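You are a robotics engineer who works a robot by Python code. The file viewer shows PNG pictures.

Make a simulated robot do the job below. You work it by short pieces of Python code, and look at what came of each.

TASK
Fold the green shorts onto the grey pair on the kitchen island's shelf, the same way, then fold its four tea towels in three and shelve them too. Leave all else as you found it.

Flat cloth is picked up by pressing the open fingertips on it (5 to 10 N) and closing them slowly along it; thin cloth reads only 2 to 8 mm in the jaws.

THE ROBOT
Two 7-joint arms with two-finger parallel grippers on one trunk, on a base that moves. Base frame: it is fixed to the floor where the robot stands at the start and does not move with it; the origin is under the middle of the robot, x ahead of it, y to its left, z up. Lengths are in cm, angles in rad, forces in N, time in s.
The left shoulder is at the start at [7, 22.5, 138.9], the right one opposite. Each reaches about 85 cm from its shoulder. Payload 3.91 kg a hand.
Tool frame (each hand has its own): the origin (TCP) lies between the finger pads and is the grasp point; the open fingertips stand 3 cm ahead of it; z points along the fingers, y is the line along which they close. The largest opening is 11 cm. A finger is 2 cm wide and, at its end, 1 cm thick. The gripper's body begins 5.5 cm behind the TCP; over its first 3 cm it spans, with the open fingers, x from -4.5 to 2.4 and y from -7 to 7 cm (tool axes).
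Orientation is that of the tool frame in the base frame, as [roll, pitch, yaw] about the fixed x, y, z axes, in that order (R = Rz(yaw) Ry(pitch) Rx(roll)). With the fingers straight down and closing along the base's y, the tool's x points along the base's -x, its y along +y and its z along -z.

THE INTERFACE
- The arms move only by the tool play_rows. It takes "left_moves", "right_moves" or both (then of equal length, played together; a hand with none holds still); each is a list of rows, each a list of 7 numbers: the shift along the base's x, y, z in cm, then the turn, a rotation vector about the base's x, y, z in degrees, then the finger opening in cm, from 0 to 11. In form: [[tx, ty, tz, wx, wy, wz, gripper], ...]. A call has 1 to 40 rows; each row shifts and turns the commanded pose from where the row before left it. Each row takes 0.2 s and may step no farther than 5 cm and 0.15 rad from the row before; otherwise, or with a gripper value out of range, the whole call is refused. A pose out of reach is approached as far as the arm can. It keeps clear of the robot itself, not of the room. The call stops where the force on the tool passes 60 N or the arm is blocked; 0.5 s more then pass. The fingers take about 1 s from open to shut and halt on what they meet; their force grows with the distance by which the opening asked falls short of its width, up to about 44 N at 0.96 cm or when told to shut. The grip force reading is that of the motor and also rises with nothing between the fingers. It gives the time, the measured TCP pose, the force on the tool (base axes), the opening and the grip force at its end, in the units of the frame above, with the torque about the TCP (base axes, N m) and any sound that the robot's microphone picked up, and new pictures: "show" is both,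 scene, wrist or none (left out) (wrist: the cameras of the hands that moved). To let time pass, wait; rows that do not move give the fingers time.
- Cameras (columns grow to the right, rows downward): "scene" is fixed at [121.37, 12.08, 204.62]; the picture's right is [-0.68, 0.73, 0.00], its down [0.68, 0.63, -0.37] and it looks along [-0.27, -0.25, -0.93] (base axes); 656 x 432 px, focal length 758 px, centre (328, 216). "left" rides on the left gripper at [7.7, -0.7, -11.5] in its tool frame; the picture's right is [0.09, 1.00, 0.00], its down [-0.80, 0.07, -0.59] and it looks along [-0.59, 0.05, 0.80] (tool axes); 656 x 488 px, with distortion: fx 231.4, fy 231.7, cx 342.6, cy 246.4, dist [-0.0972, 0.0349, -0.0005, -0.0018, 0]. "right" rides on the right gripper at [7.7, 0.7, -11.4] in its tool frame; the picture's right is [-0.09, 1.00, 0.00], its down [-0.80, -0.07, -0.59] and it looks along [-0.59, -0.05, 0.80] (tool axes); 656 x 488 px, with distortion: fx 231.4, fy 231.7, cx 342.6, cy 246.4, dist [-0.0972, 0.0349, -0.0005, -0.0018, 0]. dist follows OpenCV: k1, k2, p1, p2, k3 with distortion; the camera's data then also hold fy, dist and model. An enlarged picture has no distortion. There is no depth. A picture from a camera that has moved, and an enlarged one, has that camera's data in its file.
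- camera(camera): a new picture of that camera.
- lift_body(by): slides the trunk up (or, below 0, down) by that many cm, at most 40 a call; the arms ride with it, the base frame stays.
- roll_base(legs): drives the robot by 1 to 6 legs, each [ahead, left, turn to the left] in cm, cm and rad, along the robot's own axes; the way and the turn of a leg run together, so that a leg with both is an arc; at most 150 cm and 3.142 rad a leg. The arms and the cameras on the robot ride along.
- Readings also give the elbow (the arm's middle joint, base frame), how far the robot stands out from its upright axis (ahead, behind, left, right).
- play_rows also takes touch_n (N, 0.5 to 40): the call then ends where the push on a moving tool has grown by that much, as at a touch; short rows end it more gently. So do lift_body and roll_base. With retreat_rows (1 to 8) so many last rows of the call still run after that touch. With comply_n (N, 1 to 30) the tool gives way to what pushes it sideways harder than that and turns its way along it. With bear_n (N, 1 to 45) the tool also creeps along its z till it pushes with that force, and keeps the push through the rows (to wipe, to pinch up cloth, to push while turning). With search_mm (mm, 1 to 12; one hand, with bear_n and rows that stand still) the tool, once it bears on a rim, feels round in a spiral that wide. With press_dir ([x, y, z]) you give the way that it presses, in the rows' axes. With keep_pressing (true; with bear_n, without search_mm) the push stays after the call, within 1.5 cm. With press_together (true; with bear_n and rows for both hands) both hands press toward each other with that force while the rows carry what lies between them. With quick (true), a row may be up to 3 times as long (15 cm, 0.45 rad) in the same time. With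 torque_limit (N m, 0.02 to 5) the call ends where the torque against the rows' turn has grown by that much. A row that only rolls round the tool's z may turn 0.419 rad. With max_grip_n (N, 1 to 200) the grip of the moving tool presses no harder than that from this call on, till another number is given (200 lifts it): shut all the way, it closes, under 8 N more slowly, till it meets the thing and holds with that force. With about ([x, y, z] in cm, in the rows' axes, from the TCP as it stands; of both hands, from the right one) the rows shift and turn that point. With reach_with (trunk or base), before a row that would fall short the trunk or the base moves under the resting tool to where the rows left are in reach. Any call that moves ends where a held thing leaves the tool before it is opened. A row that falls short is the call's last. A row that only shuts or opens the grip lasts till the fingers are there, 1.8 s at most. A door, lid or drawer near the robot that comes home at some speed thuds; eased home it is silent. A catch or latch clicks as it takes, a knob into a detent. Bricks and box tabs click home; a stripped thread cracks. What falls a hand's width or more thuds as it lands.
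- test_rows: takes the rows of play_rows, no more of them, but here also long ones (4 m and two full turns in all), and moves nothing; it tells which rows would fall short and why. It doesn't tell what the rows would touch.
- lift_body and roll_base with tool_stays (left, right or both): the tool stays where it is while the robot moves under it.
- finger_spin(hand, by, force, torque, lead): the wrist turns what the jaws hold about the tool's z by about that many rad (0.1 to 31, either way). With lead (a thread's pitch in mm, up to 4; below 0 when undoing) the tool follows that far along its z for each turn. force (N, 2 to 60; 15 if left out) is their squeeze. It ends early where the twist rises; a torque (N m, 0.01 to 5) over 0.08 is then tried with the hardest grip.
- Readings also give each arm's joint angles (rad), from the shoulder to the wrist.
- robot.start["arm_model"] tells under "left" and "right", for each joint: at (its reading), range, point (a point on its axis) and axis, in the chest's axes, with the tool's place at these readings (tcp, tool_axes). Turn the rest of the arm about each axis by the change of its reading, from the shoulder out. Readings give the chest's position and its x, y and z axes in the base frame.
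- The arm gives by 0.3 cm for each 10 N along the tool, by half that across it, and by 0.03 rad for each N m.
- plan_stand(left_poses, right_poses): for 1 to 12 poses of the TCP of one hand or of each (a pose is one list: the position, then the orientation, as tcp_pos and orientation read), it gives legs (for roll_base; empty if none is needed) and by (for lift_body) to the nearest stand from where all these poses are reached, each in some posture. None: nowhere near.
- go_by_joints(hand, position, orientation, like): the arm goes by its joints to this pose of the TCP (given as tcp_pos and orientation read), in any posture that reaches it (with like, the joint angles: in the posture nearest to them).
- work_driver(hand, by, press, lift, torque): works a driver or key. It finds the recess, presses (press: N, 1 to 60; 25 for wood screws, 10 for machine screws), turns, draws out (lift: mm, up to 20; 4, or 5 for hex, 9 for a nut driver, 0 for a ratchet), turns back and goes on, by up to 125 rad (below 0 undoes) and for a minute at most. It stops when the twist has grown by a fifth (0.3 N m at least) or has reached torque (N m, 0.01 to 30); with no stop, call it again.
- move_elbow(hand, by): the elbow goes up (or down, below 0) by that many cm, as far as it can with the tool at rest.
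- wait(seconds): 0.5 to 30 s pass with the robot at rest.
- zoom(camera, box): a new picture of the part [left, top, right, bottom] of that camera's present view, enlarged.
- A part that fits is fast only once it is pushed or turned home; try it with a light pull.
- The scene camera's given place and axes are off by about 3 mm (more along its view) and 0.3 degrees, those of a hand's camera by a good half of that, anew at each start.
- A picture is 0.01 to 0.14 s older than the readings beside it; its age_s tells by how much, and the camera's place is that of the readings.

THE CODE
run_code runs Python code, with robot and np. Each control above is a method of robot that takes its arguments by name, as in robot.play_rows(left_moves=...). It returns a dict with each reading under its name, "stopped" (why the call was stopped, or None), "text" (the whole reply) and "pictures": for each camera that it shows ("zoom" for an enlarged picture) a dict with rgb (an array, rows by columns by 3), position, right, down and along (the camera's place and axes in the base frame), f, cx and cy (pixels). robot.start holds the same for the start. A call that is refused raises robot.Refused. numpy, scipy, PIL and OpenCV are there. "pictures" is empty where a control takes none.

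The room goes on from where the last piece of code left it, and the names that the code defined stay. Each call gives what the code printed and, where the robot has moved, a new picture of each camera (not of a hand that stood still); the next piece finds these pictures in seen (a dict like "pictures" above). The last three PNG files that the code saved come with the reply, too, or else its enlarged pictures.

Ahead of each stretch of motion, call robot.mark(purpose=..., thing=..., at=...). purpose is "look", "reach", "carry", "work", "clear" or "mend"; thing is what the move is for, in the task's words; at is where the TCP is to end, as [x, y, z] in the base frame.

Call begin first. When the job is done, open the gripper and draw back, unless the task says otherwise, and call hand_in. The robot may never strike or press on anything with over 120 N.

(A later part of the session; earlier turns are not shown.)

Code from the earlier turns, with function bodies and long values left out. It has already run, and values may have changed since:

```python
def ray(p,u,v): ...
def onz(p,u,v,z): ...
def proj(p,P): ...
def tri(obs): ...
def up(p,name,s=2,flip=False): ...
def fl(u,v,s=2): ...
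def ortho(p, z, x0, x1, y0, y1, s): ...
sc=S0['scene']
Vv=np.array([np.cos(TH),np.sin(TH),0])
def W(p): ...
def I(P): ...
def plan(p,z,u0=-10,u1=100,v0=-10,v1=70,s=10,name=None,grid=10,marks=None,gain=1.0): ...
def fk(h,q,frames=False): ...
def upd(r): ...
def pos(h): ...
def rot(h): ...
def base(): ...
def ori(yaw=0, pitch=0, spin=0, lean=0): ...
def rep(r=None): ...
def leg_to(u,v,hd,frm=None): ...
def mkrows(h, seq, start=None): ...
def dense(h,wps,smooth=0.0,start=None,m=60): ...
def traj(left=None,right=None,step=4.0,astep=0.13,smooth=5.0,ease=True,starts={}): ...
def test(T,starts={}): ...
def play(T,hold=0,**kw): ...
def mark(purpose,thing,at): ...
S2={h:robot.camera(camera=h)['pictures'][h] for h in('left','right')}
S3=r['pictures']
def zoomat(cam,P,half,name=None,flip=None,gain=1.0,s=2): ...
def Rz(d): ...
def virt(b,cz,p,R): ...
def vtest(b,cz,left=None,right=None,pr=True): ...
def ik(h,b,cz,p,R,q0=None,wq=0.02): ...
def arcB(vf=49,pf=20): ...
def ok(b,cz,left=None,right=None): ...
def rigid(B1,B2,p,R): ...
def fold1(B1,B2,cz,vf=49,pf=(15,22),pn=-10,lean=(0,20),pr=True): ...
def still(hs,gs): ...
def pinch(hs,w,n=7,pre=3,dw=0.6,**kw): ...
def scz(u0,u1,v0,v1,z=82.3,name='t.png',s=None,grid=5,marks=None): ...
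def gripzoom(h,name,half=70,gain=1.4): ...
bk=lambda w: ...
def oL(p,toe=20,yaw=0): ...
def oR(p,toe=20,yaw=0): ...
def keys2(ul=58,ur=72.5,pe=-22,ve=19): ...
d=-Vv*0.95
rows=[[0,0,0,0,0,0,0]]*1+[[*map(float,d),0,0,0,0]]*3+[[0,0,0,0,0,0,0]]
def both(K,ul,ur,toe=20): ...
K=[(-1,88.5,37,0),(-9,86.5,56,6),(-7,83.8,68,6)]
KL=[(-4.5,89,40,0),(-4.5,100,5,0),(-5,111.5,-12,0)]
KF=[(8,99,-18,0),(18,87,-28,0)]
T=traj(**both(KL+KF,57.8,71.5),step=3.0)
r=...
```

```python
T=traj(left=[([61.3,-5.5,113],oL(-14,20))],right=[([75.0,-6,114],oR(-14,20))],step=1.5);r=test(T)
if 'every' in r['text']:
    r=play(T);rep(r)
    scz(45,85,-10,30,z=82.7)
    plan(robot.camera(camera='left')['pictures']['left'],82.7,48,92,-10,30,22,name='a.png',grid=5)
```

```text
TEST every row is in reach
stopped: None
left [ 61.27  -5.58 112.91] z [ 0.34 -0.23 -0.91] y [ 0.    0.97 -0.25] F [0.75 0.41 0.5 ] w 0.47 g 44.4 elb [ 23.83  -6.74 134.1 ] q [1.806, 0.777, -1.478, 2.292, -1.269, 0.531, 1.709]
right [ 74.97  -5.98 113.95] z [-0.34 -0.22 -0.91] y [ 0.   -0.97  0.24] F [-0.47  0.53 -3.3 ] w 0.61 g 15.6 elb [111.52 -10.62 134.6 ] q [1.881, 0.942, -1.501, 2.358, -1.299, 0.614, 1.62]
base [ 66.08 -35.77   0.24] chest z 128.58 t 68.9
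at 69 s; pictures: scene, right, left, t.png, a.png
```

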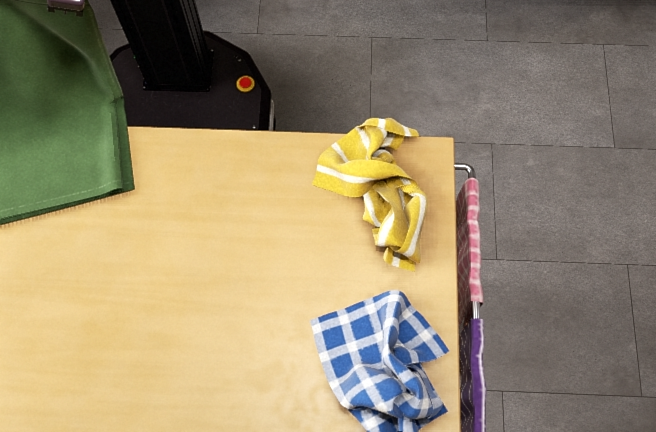

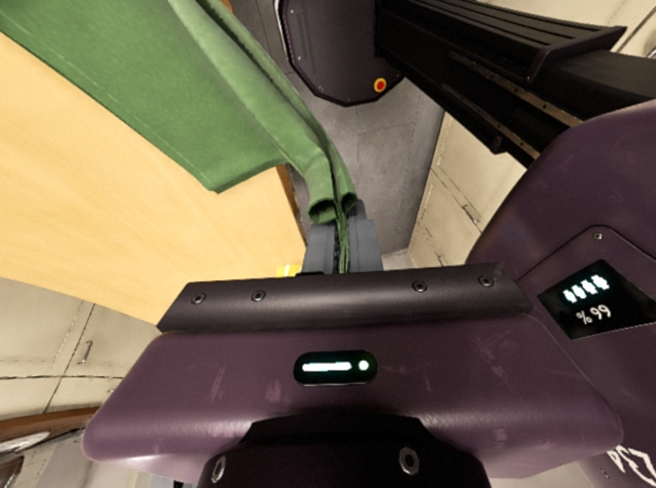

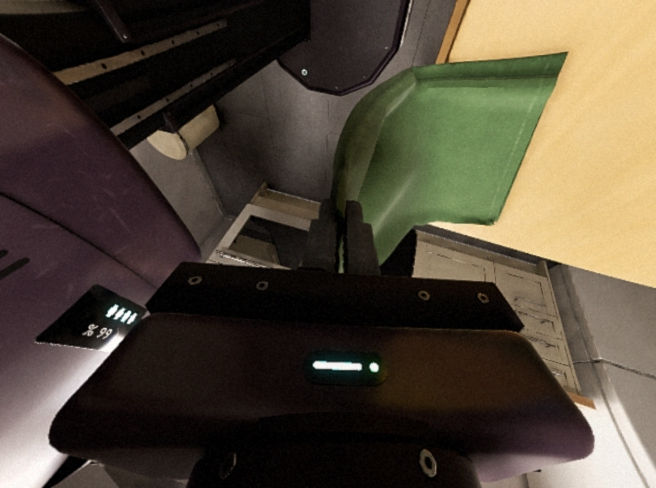

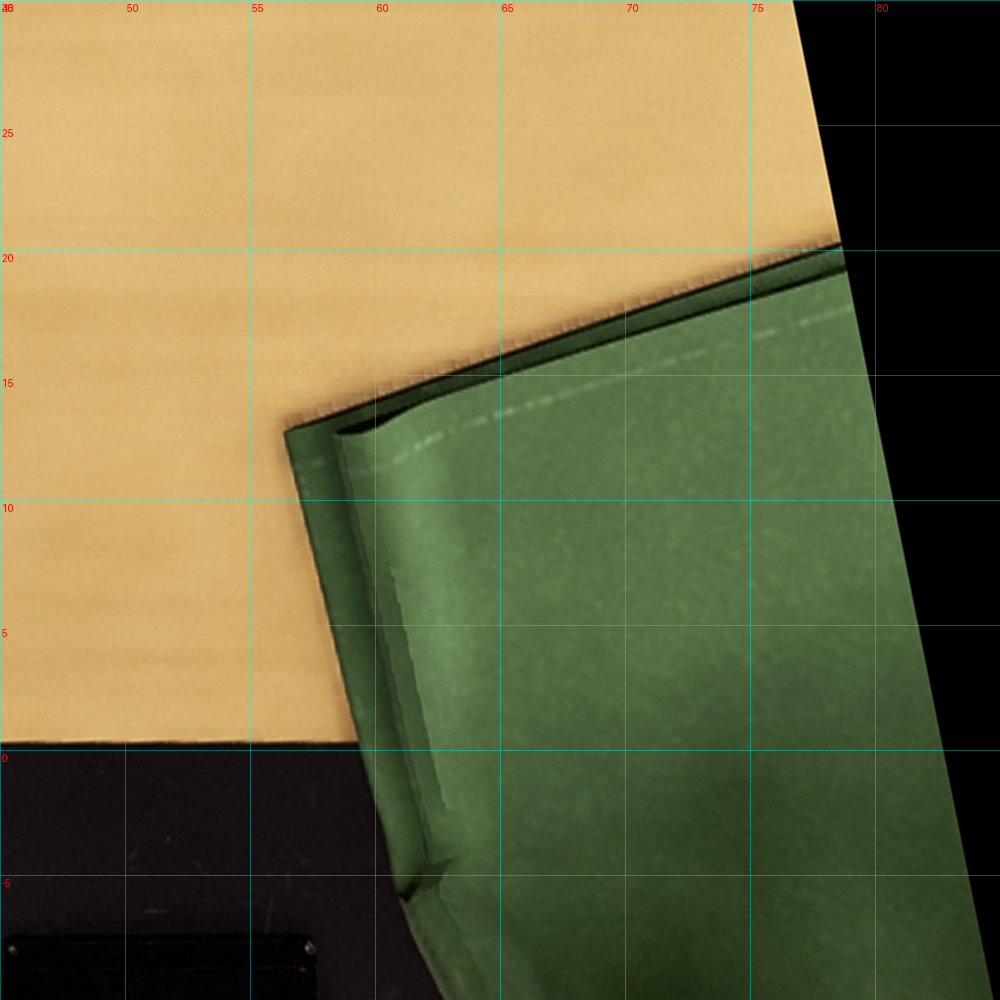

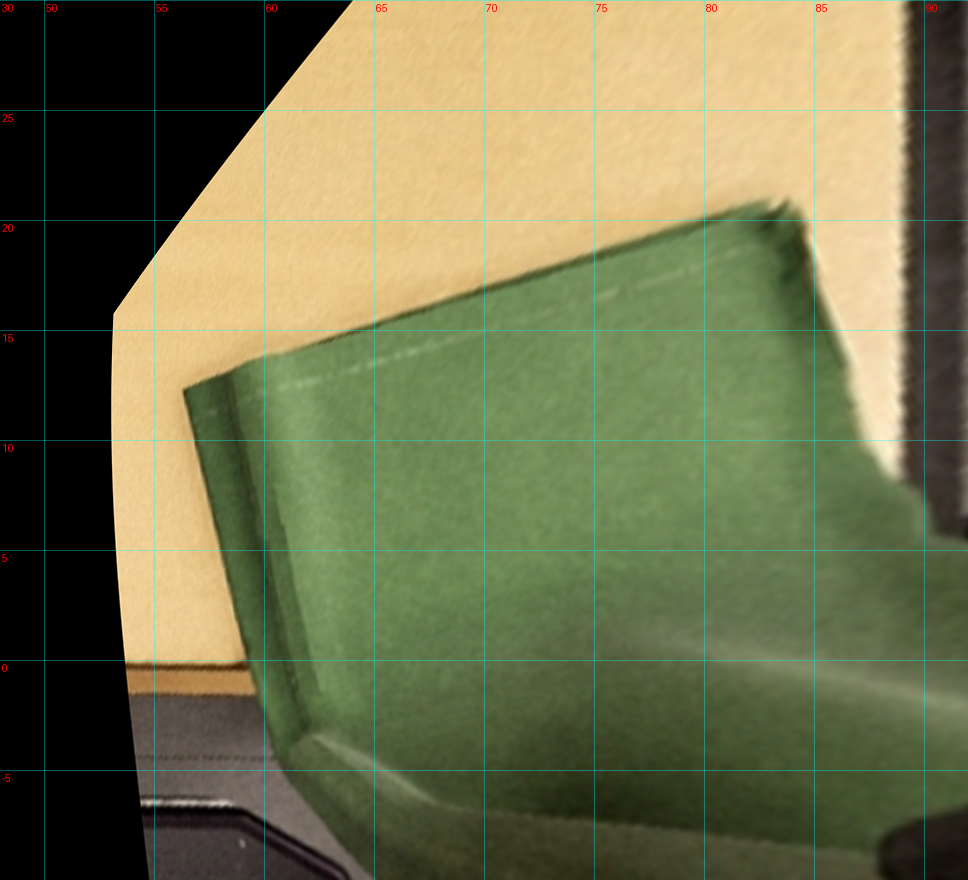

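```python
KU=[(6,121,15,0),(20,129.5,42,0)]
KD=[(10,120,20,0),(0,108,-8,0),(11,98,-18,0),(22,87.5,-22,0)]
T=traj(**both(KU+KD,57.8,71.5),step=3.5);print(len(T['left']));r=test(T)
if 'every' in r['text'] or True:
    r2=test(traj(**both(KU,57.8,71.5),step=3))
    if 'every' in r2['text']:
        mark('mend','green shorts: hang the legs straight',[57.8,20,129.5])
        r=play(traj(**both(KU,57.8,71.5),step=3),hold=3);rep(r)
```

```text
26
TEST every row is in reach
TEST every row is in reach
stopped: None
left [ 57.69  20.   129.48] z [ 0.34  0.63 -0.7 ] y [-0.    0.75  0.67] F [-1.34 -1.88 -0.6 ] w 0.47 g 44.0 elb [ 24.    -9.78 141.4 ] q [2.166, 0.77, -1.62, 1.894, -1.154, 0.014, 1.1]
right [ 71.46  20.   129.54] z [-0.35  0.62 -0.7 ] y [-0.   -0.75 -0.66] F [-0.69 -2.04 -2.9 ] w 0.61 g 14.6 elb [106.02  -9.21 143.1 ] q [2.213, 0.689, -1.679, 1.868, -1.11, 0.031, 1.162]
base [ 66.08 -35.77   0.24] chest z 128.62 t 72.5
at 73 s; pictures: scene, right, left
```

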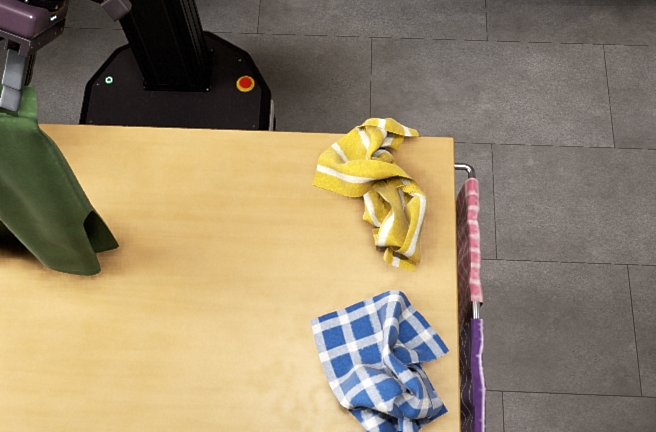

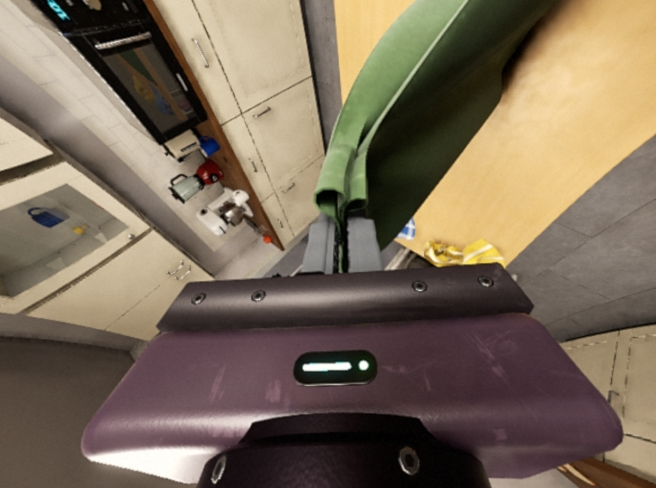

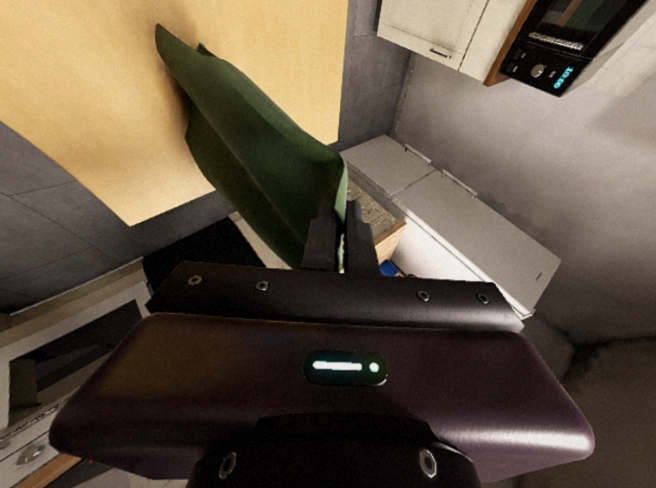

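```python
S9=dict(seen)
Zs=robot.zoom(camera='scene',box=[0,130,220,300])['pictures']['zoom'];up(Zs,'t.png',1.6)
zl=zoomat('left',[68,24,86],110,'a.png',gain=1.8,s=1.5)
zr=zoomat('right',[68,24,90],130,'b.png',gain=1.8,s=1.5)
X,e=tri([(sc,119,246),(S9['left'],158,23)]);print(I(X),e)
X,e=tri([(sc,98,273),(S9['left'],201,43)]);print(I(X),e)
print(I(onz(S9['left'],187,135,82.5)))
```

```text
[57.52 23.27 82.49] [0.1, 0.1]
[60.18 28.25 82.65] [0.23, 0.23]
[73.79 19.69 82.5 ]
at 76 s; pictures: t.png, a.png, b.png
```

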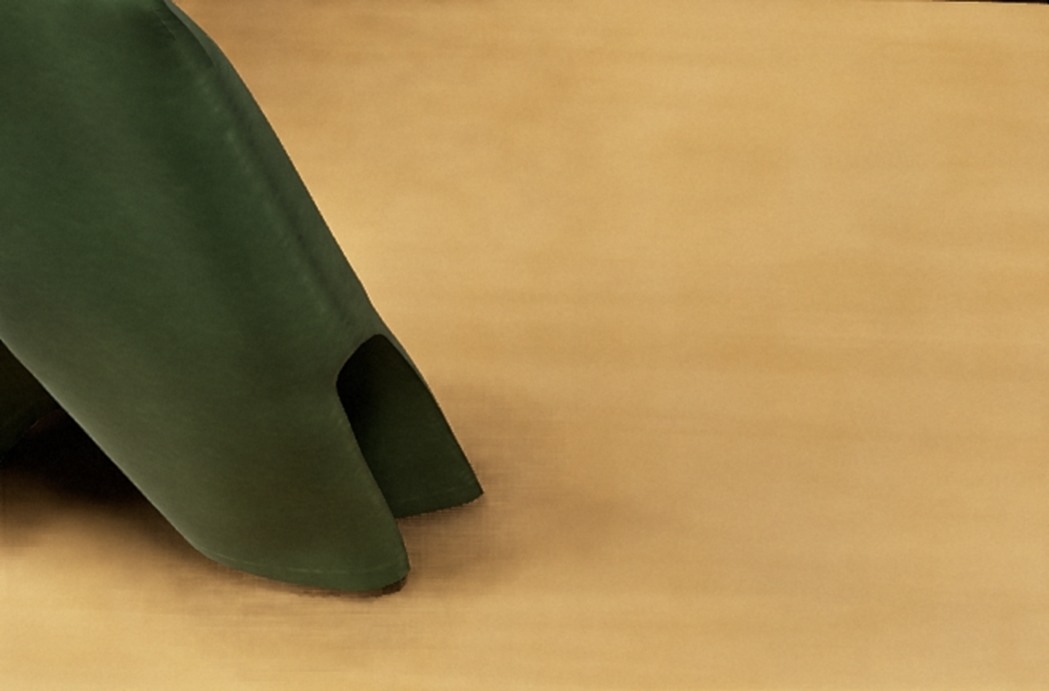

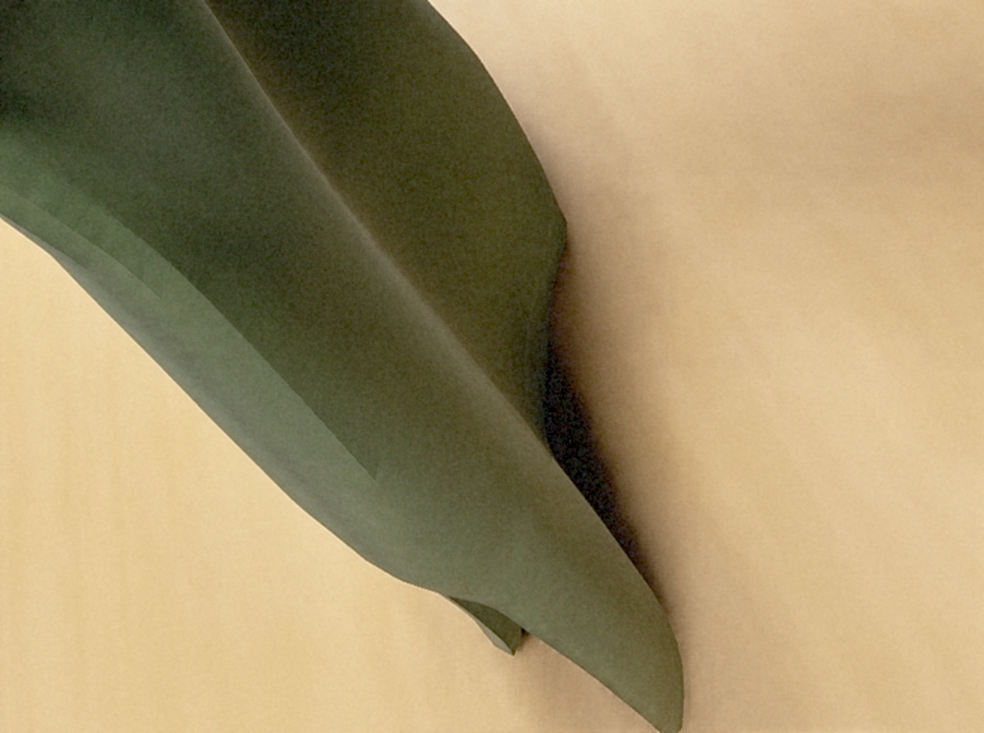

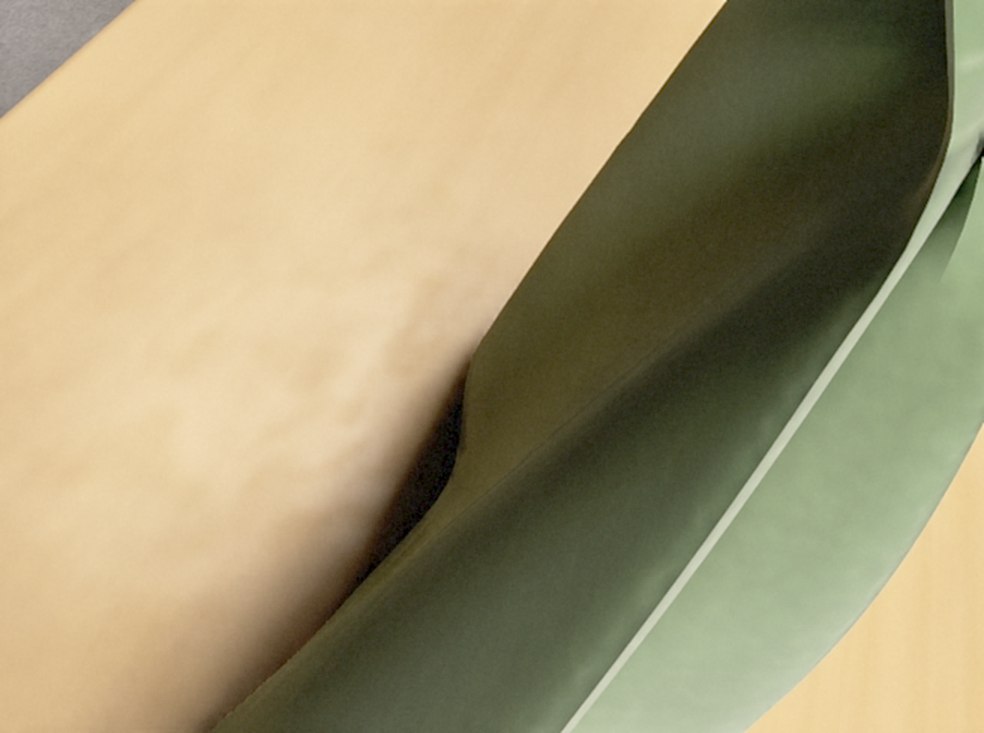

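```python
KD=[(12,125,25,0),(3,117,5,0),(-2,109.5,-10,0)]
mark('work','green shorts: lay the legs and fold the waist onto the hems',[57.8,21,87])
T=traj(**both(KD,57.8,71.5),step=2.5);r=test(T)
if 'every' in r['text']:
    r=play(T);rep(r)
    scz(45,85,-10,35,z=82.7)
    plan(robot.camera(camera='left')['pictures']['left'],82.7,48,92,-10,35,22,name='a.png',grid=5)
```

```text
TEST every row is in reach
stopped: None
left [ 57.81  -2.08 109.5 ] z [ 0.34 -0.16 -0.93] y [-0.01  0.99 -0.17] F [ 0.74 -1.29  0.3 ] w 0.47 g 43.6 elb [ 21.6   -9.05 134.6 ] q [1.873, 0.878, -1.688, 2.265, -1.194, 0.429, 1.527]
right [ 71.51  -2.02 109.54] z [-0.34 -0.16 -0.93] y [ 0.   -0.99  0.17] F [ 1.51 -0.24 -1.2 ] w 0.6 g 14.7 elb [108.36  -7.4  135.6 ] q [1.892, 0.792, -1.709, 2.243, -1.143, 0.415, 1.585]
base [ 66.08 -35.77   0.24] chest z 128.71 t 79.9
at 80 s; pictures: scene, right, left, t.png, a.png
```

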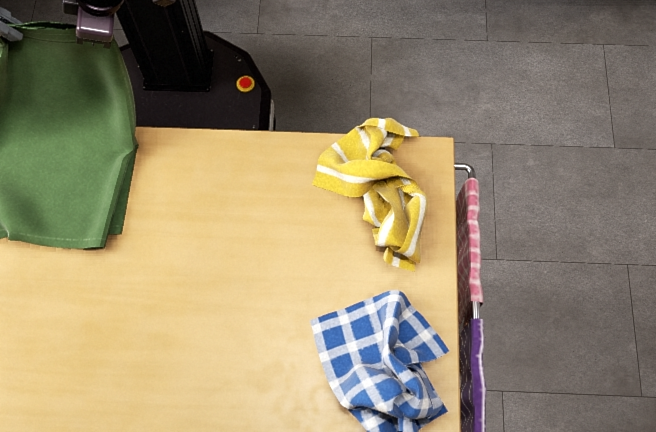

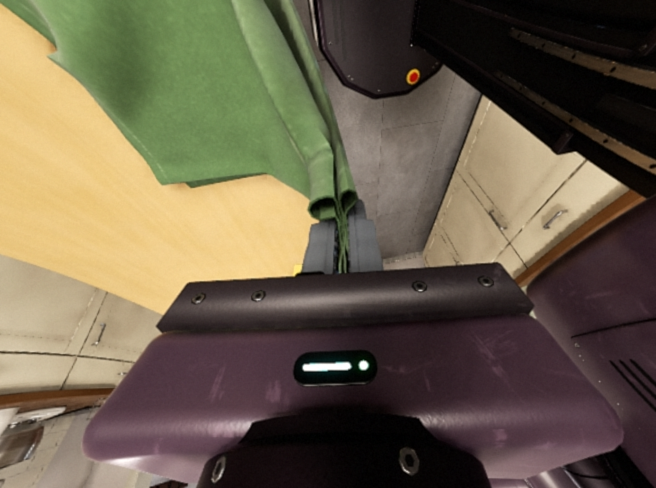

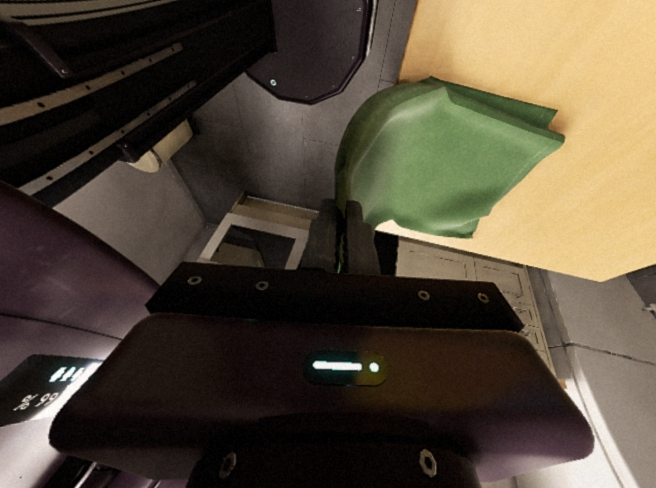

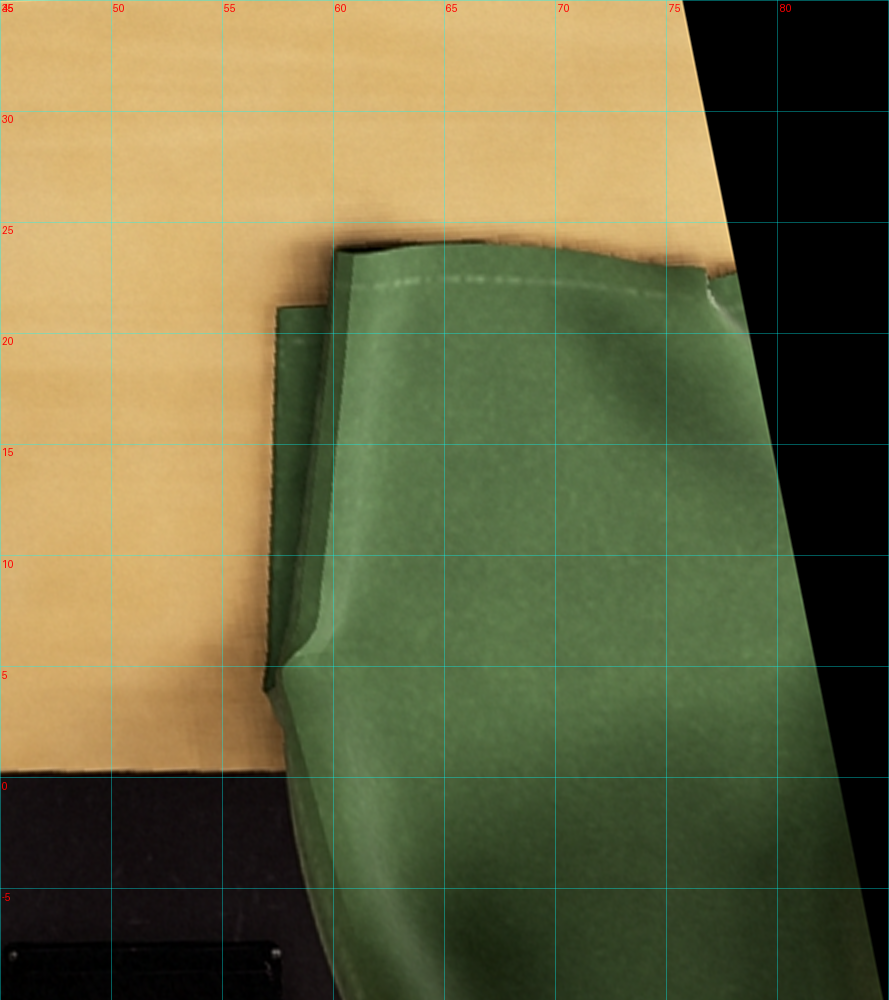

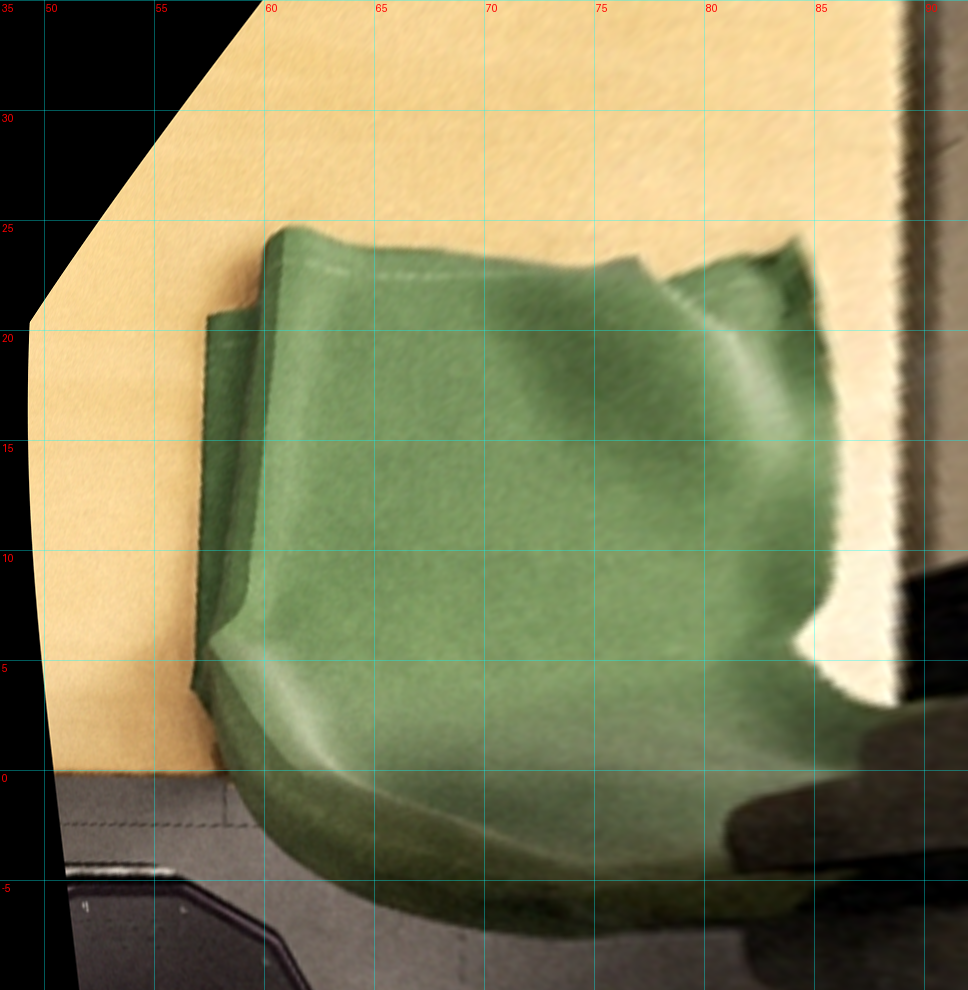

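```python
S10=dict(seen)
Zs=robot.zoom(camera='scene',box=[0,190,140,282])['pictures']['zoom'];up({'rgb':(255*(Zs['rgb']/255.)**(1/1.6)).astype(np.uint8)},'t.png',1.6)
zl=zoomat('left',[74,18,83],90,'a.png',gain=1.3,s=1.5)
zr=zoomat('right',[78,16,83],140,'b.png',gain=1.3,s=1.8)
```

```text
at 80 s; pictures: t.png, a.png, b.png
```

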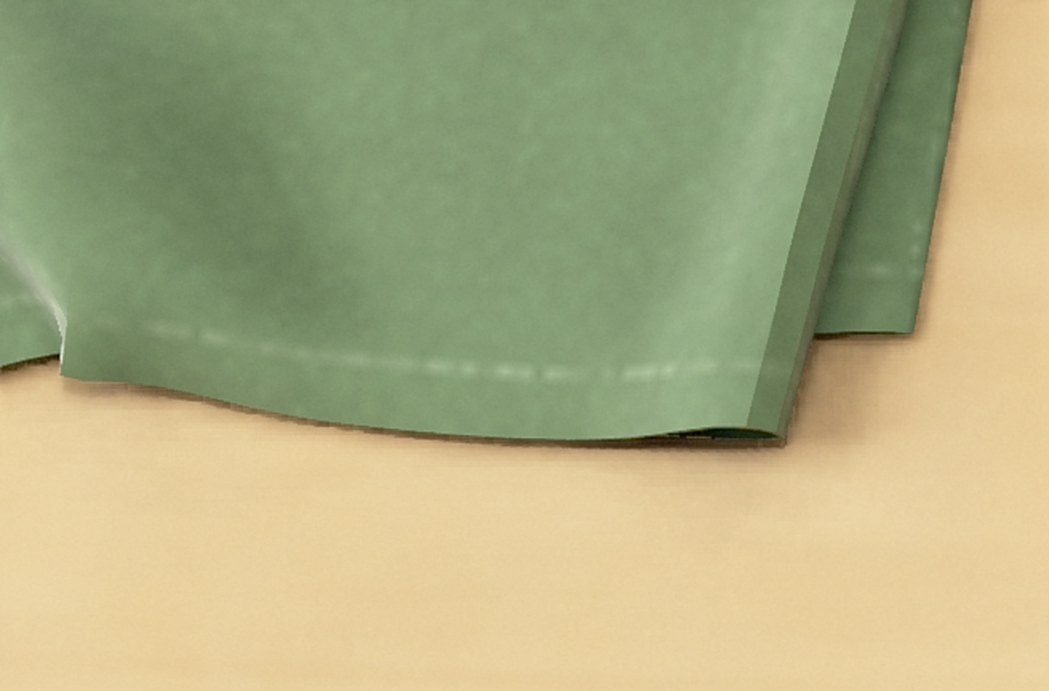

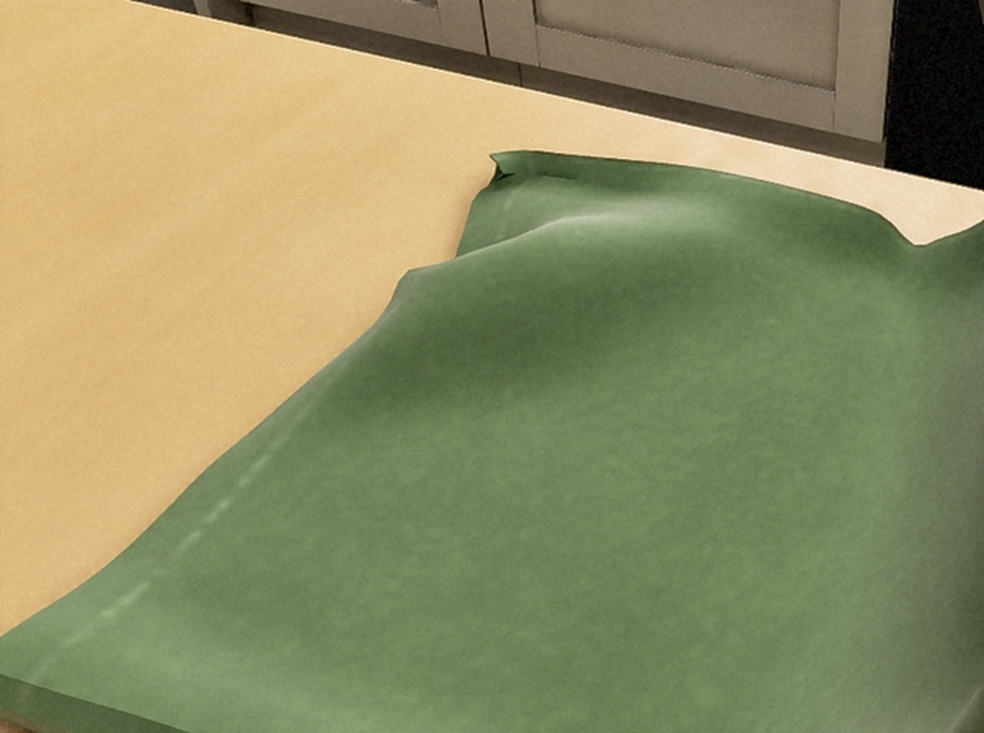

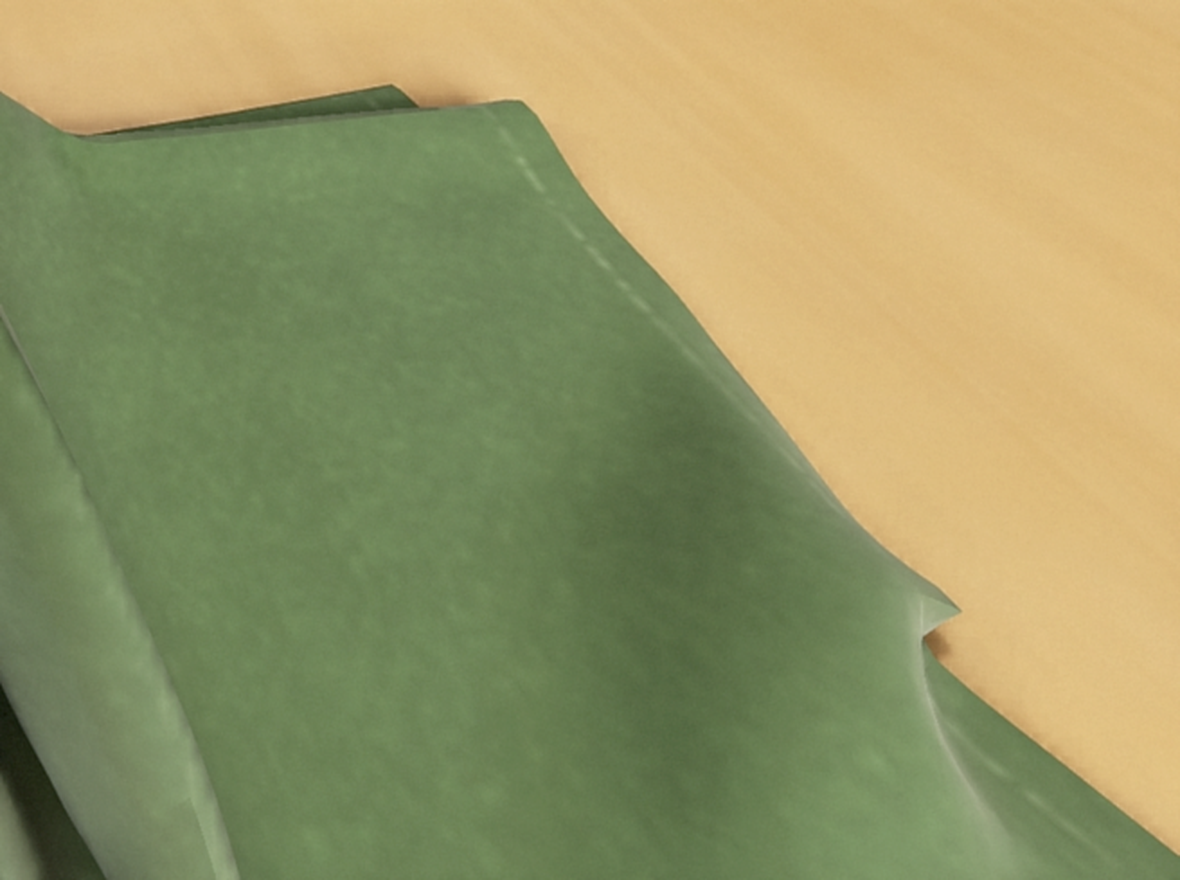

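```python
KF=[(10,100,-17,0),(21.3,87.6,-24,0)]
T=traj(**both(KF,58,71.7),step=2.8);r=test(T)
if 'every' in r['text']:
    r=play(T);rep(r)
    scz(45,85,-10,35,z=83)
    plan(robot.camera(camera='left')['pictures']['left'],83,48,92,-10,35,22,name='a.png',grid=5)
```

```text
TEST every row is in reach
stopped: None
left [58.14 21.4  87.63] z [ 0.35 -0.38 -0.86] y [ 0.    0.91 -0.4 ] F [-0.11 -0.43  0.6 ] w 0.47 g 43.6 elb [ 46.47   0.36 122.5 ] q [1.414, -0.059, -2.452, 0.456, -0.948, 1.192, 0.869]
right [71.79 21.34 87.59] z [-0.34 -0.38 -0.86] y [-0.   -0.91  0.41] F [-0.77 -1.98 -0.1 ] w 0.61 g 14.8 elb [ 84.28   0.28 122.5 ] q [1.414, -0.098, -2.484, 0.45, -0.89, 1.208, 0.956]
base [ 66.09 -35.77   0.24] chest z 128.67 t 83.6
at 84 s; pictures: scene, right, left, t.png, a.png
```

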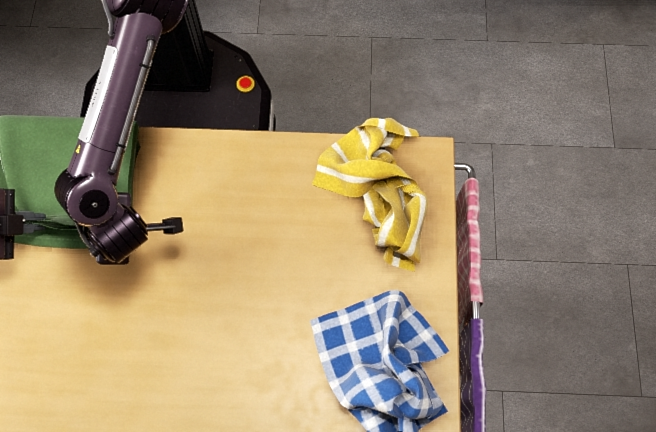

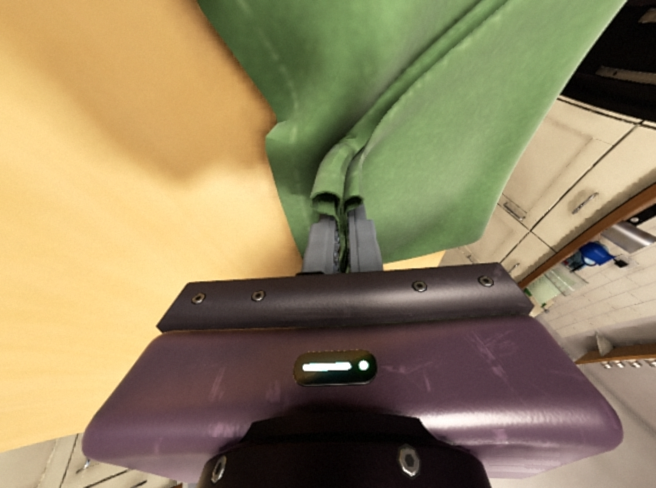

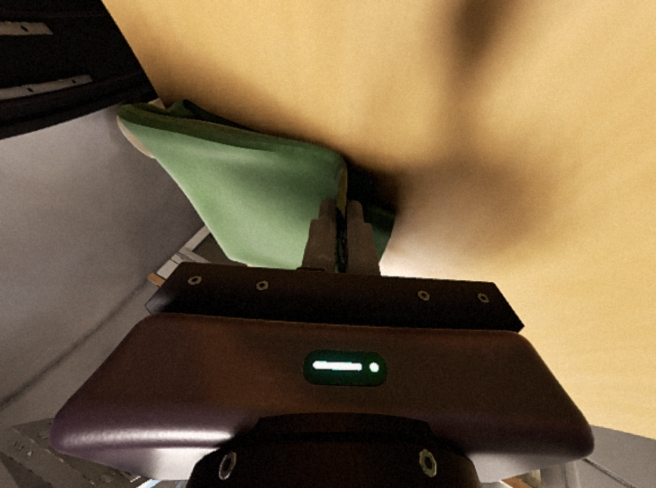

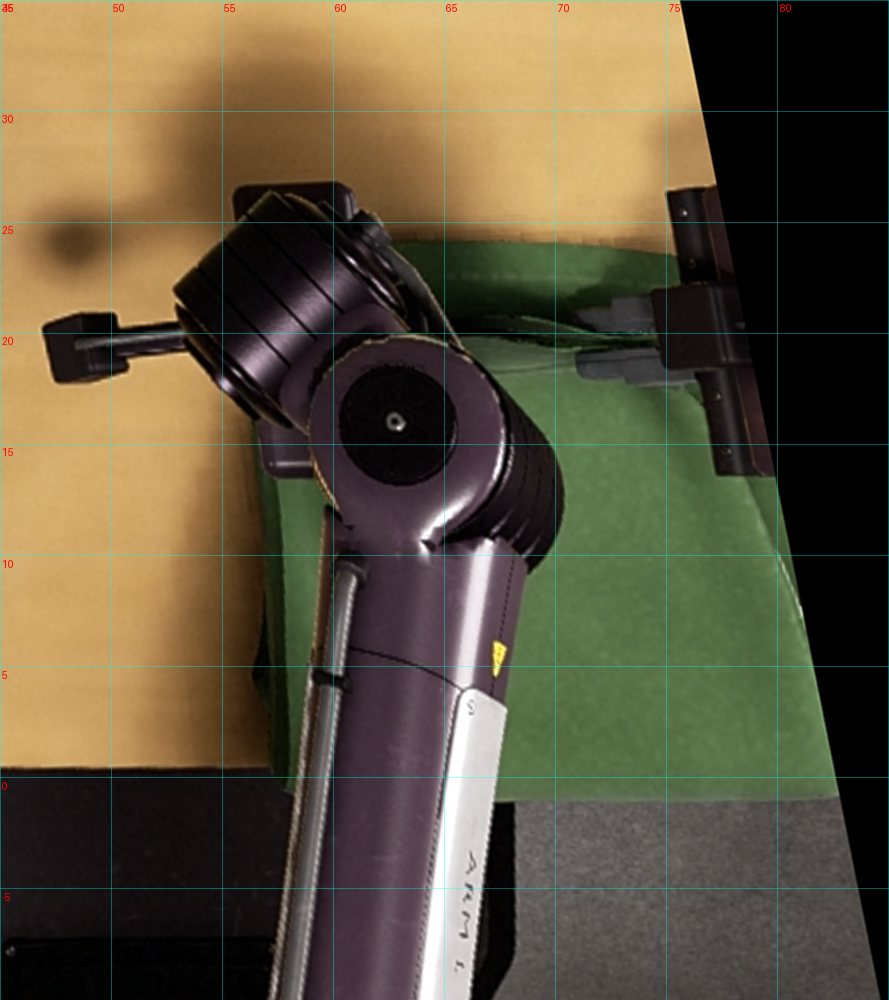

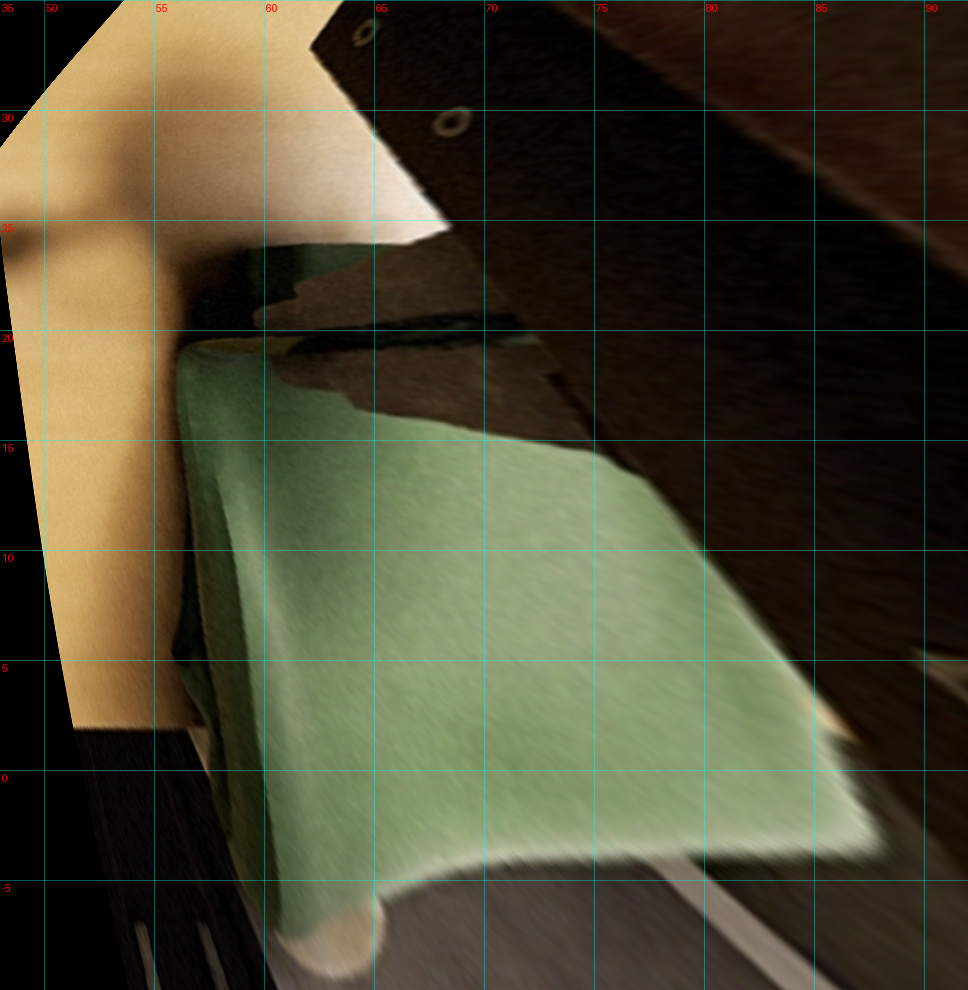

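```python
Lw=[([57.7,21.9,88.6],oL(-24),2.5),([56.8,22,91.5],oL(-18),4),([57,12,96],oL(10),3),([60,5.5,90],oL(35,15),0)]
Rw=[([72.0,21.9,88.6],oR(-24),2.5),([72.9,22,91.5],oR(-18),4),([78,12,96],oR(10),3),([80,5.5,90],oR(35,15),0)]
T=traj(left=Lw,right=Rw,step=3.5,smooth=4);T={h:[s[0]]+s for h,s in T.items()};r=test(T)
if 'every' in r['text']:
    mark('reach','green shorts: the fold',[60,5.5,88])
    r=play(T);rep(r)
    scz(45,85,-10,35,z=83)
    plan(robot.camera(camera='right')['pictures']['right'],83.5,48,92,-10,35,22,name='a.png',grid=5)
```

```text
TEST every row is in reach
stopped: None
left [59.97  5.42 90.02] z [ 0.26  0.55 -0.79] y [-0.    0.82  0.57] F [-1.24 -2.23  0.  ] w 0.0 g 33.8 elb [ 23.41  -7.7  121.2 ] q [1.267, 0.789, -1.958, 2.147, -0.45, -0.902, 0.738]
right [79.94  5.41 89.98] z [-0.27  0.55 -0.79] y [-0.   -0.82 -0.57] F [-0.84 -1.91 -0.7 ] w 0.0 g 33.8 elb [114.57 -15.06 123.  ] q [1.241, 1.114, -1.993, 2.217, -0.243, -0.742, 0.41]
base [ 66.08 -35.77   0.24] chest z 128.63 t 87.1
at 87 s; pictures: scene, right, left, t.png, a.png
```

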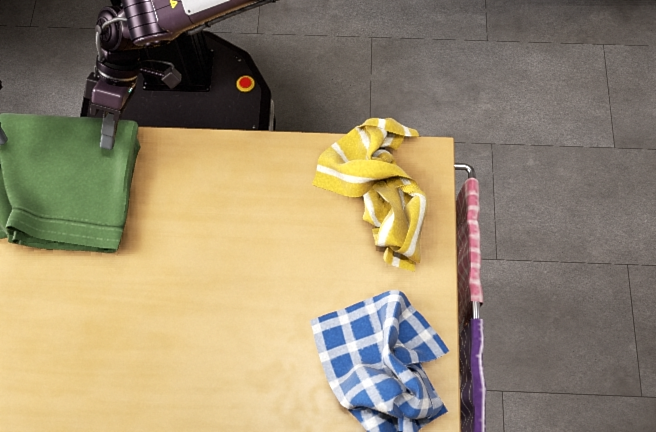

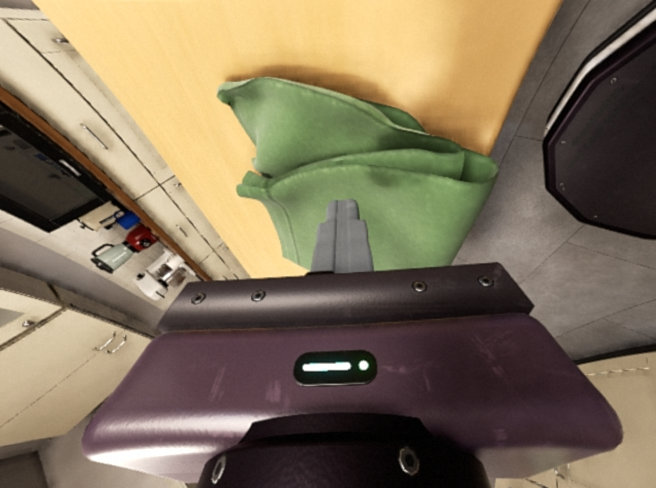

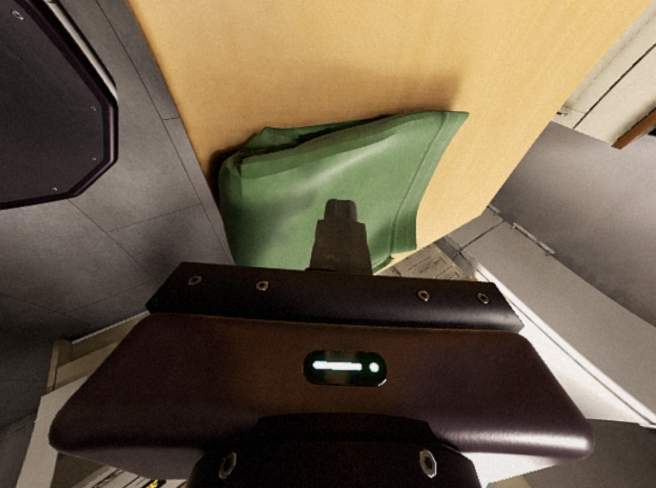

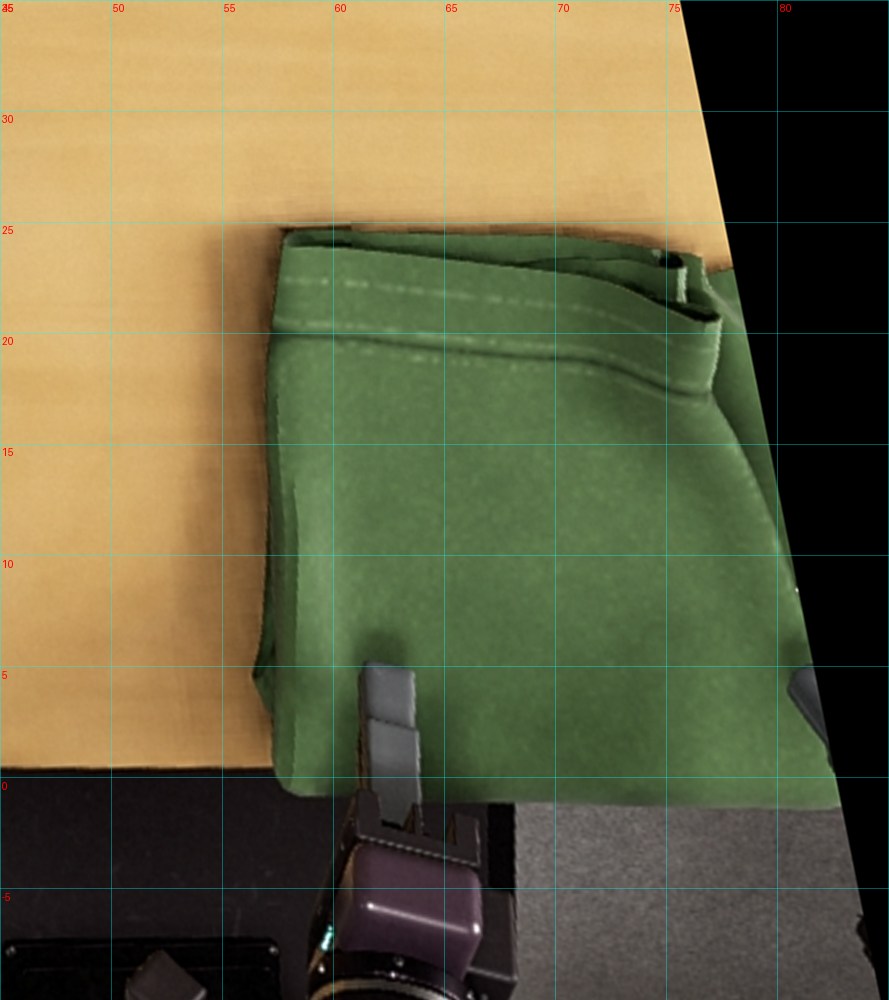

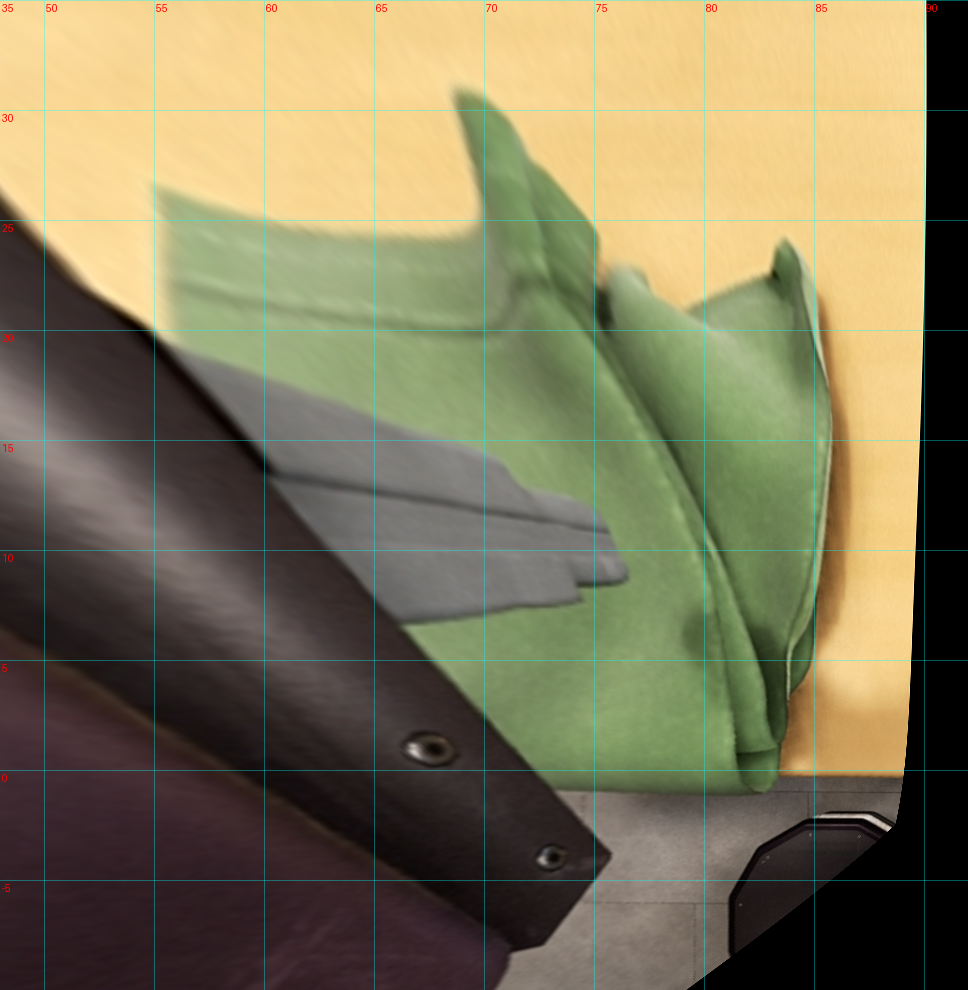

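```python
S11=dict(seen)
# shelf height from its front edge and corner in several pictures
for z in (41,42,43):
    print(z,[I(onz(p,u,v,z))[:2] for p,u,v in [(S3['left'],300,63),(S3['left'],500,88),(S2['left'],330,173),(S2['right'],480,173)]], 'back',I(onz(S3['left'],340,217,z))[:2])
zb=plan(S2['right'],42,0,95,-10,40,10,name='a.png',grid=5)
zb=plan(S3['left'],42,0,95,-10,65,10,name='b.png',grid=5)
def car(K,ul,ur,toe=15): 
    d=both(K,ul,ur,toe);return d['left'],d['right']
vtest((70,-50,0),128.6,*car([(-12,88,45,6),(-8,84,68,7),(-3.5,84,68,0),(-4,94,75,0),(-10,104,86,0)],59.7,80.3))
vtest((37,-34,0),88.6,*car([(6,64,86,0),(40,64,86,0),(32,55,76,0),(24,47.5,64,0),(14,49,66,3),(6,60,70,3)],26.7,47.3))
```

```text
41 [array([46.18,  2.99]), array([13.47,  3.01]), array([43.57,  1.54]), array([43.4 ,  2.33])] back [36.66 61.29]
42 [array([45.99,  2.3 ]), array([14.18,  2.32]), array([43.55,  1.2 ]), array([44.  ,  1.95])] back [36.74 58.99]
43 [array([45.81,  1.61]), array([14.9 ,  1.63]), array([43.53,  0.86]), array([44.59,  1.57])] back [36.82 56.7 ]
(70, -50, 0) 128.6 every row is in reach
(37, -34, 0) 88.6 every row is in reach
at 87 s; pictures: scene, a.png, b.png
```

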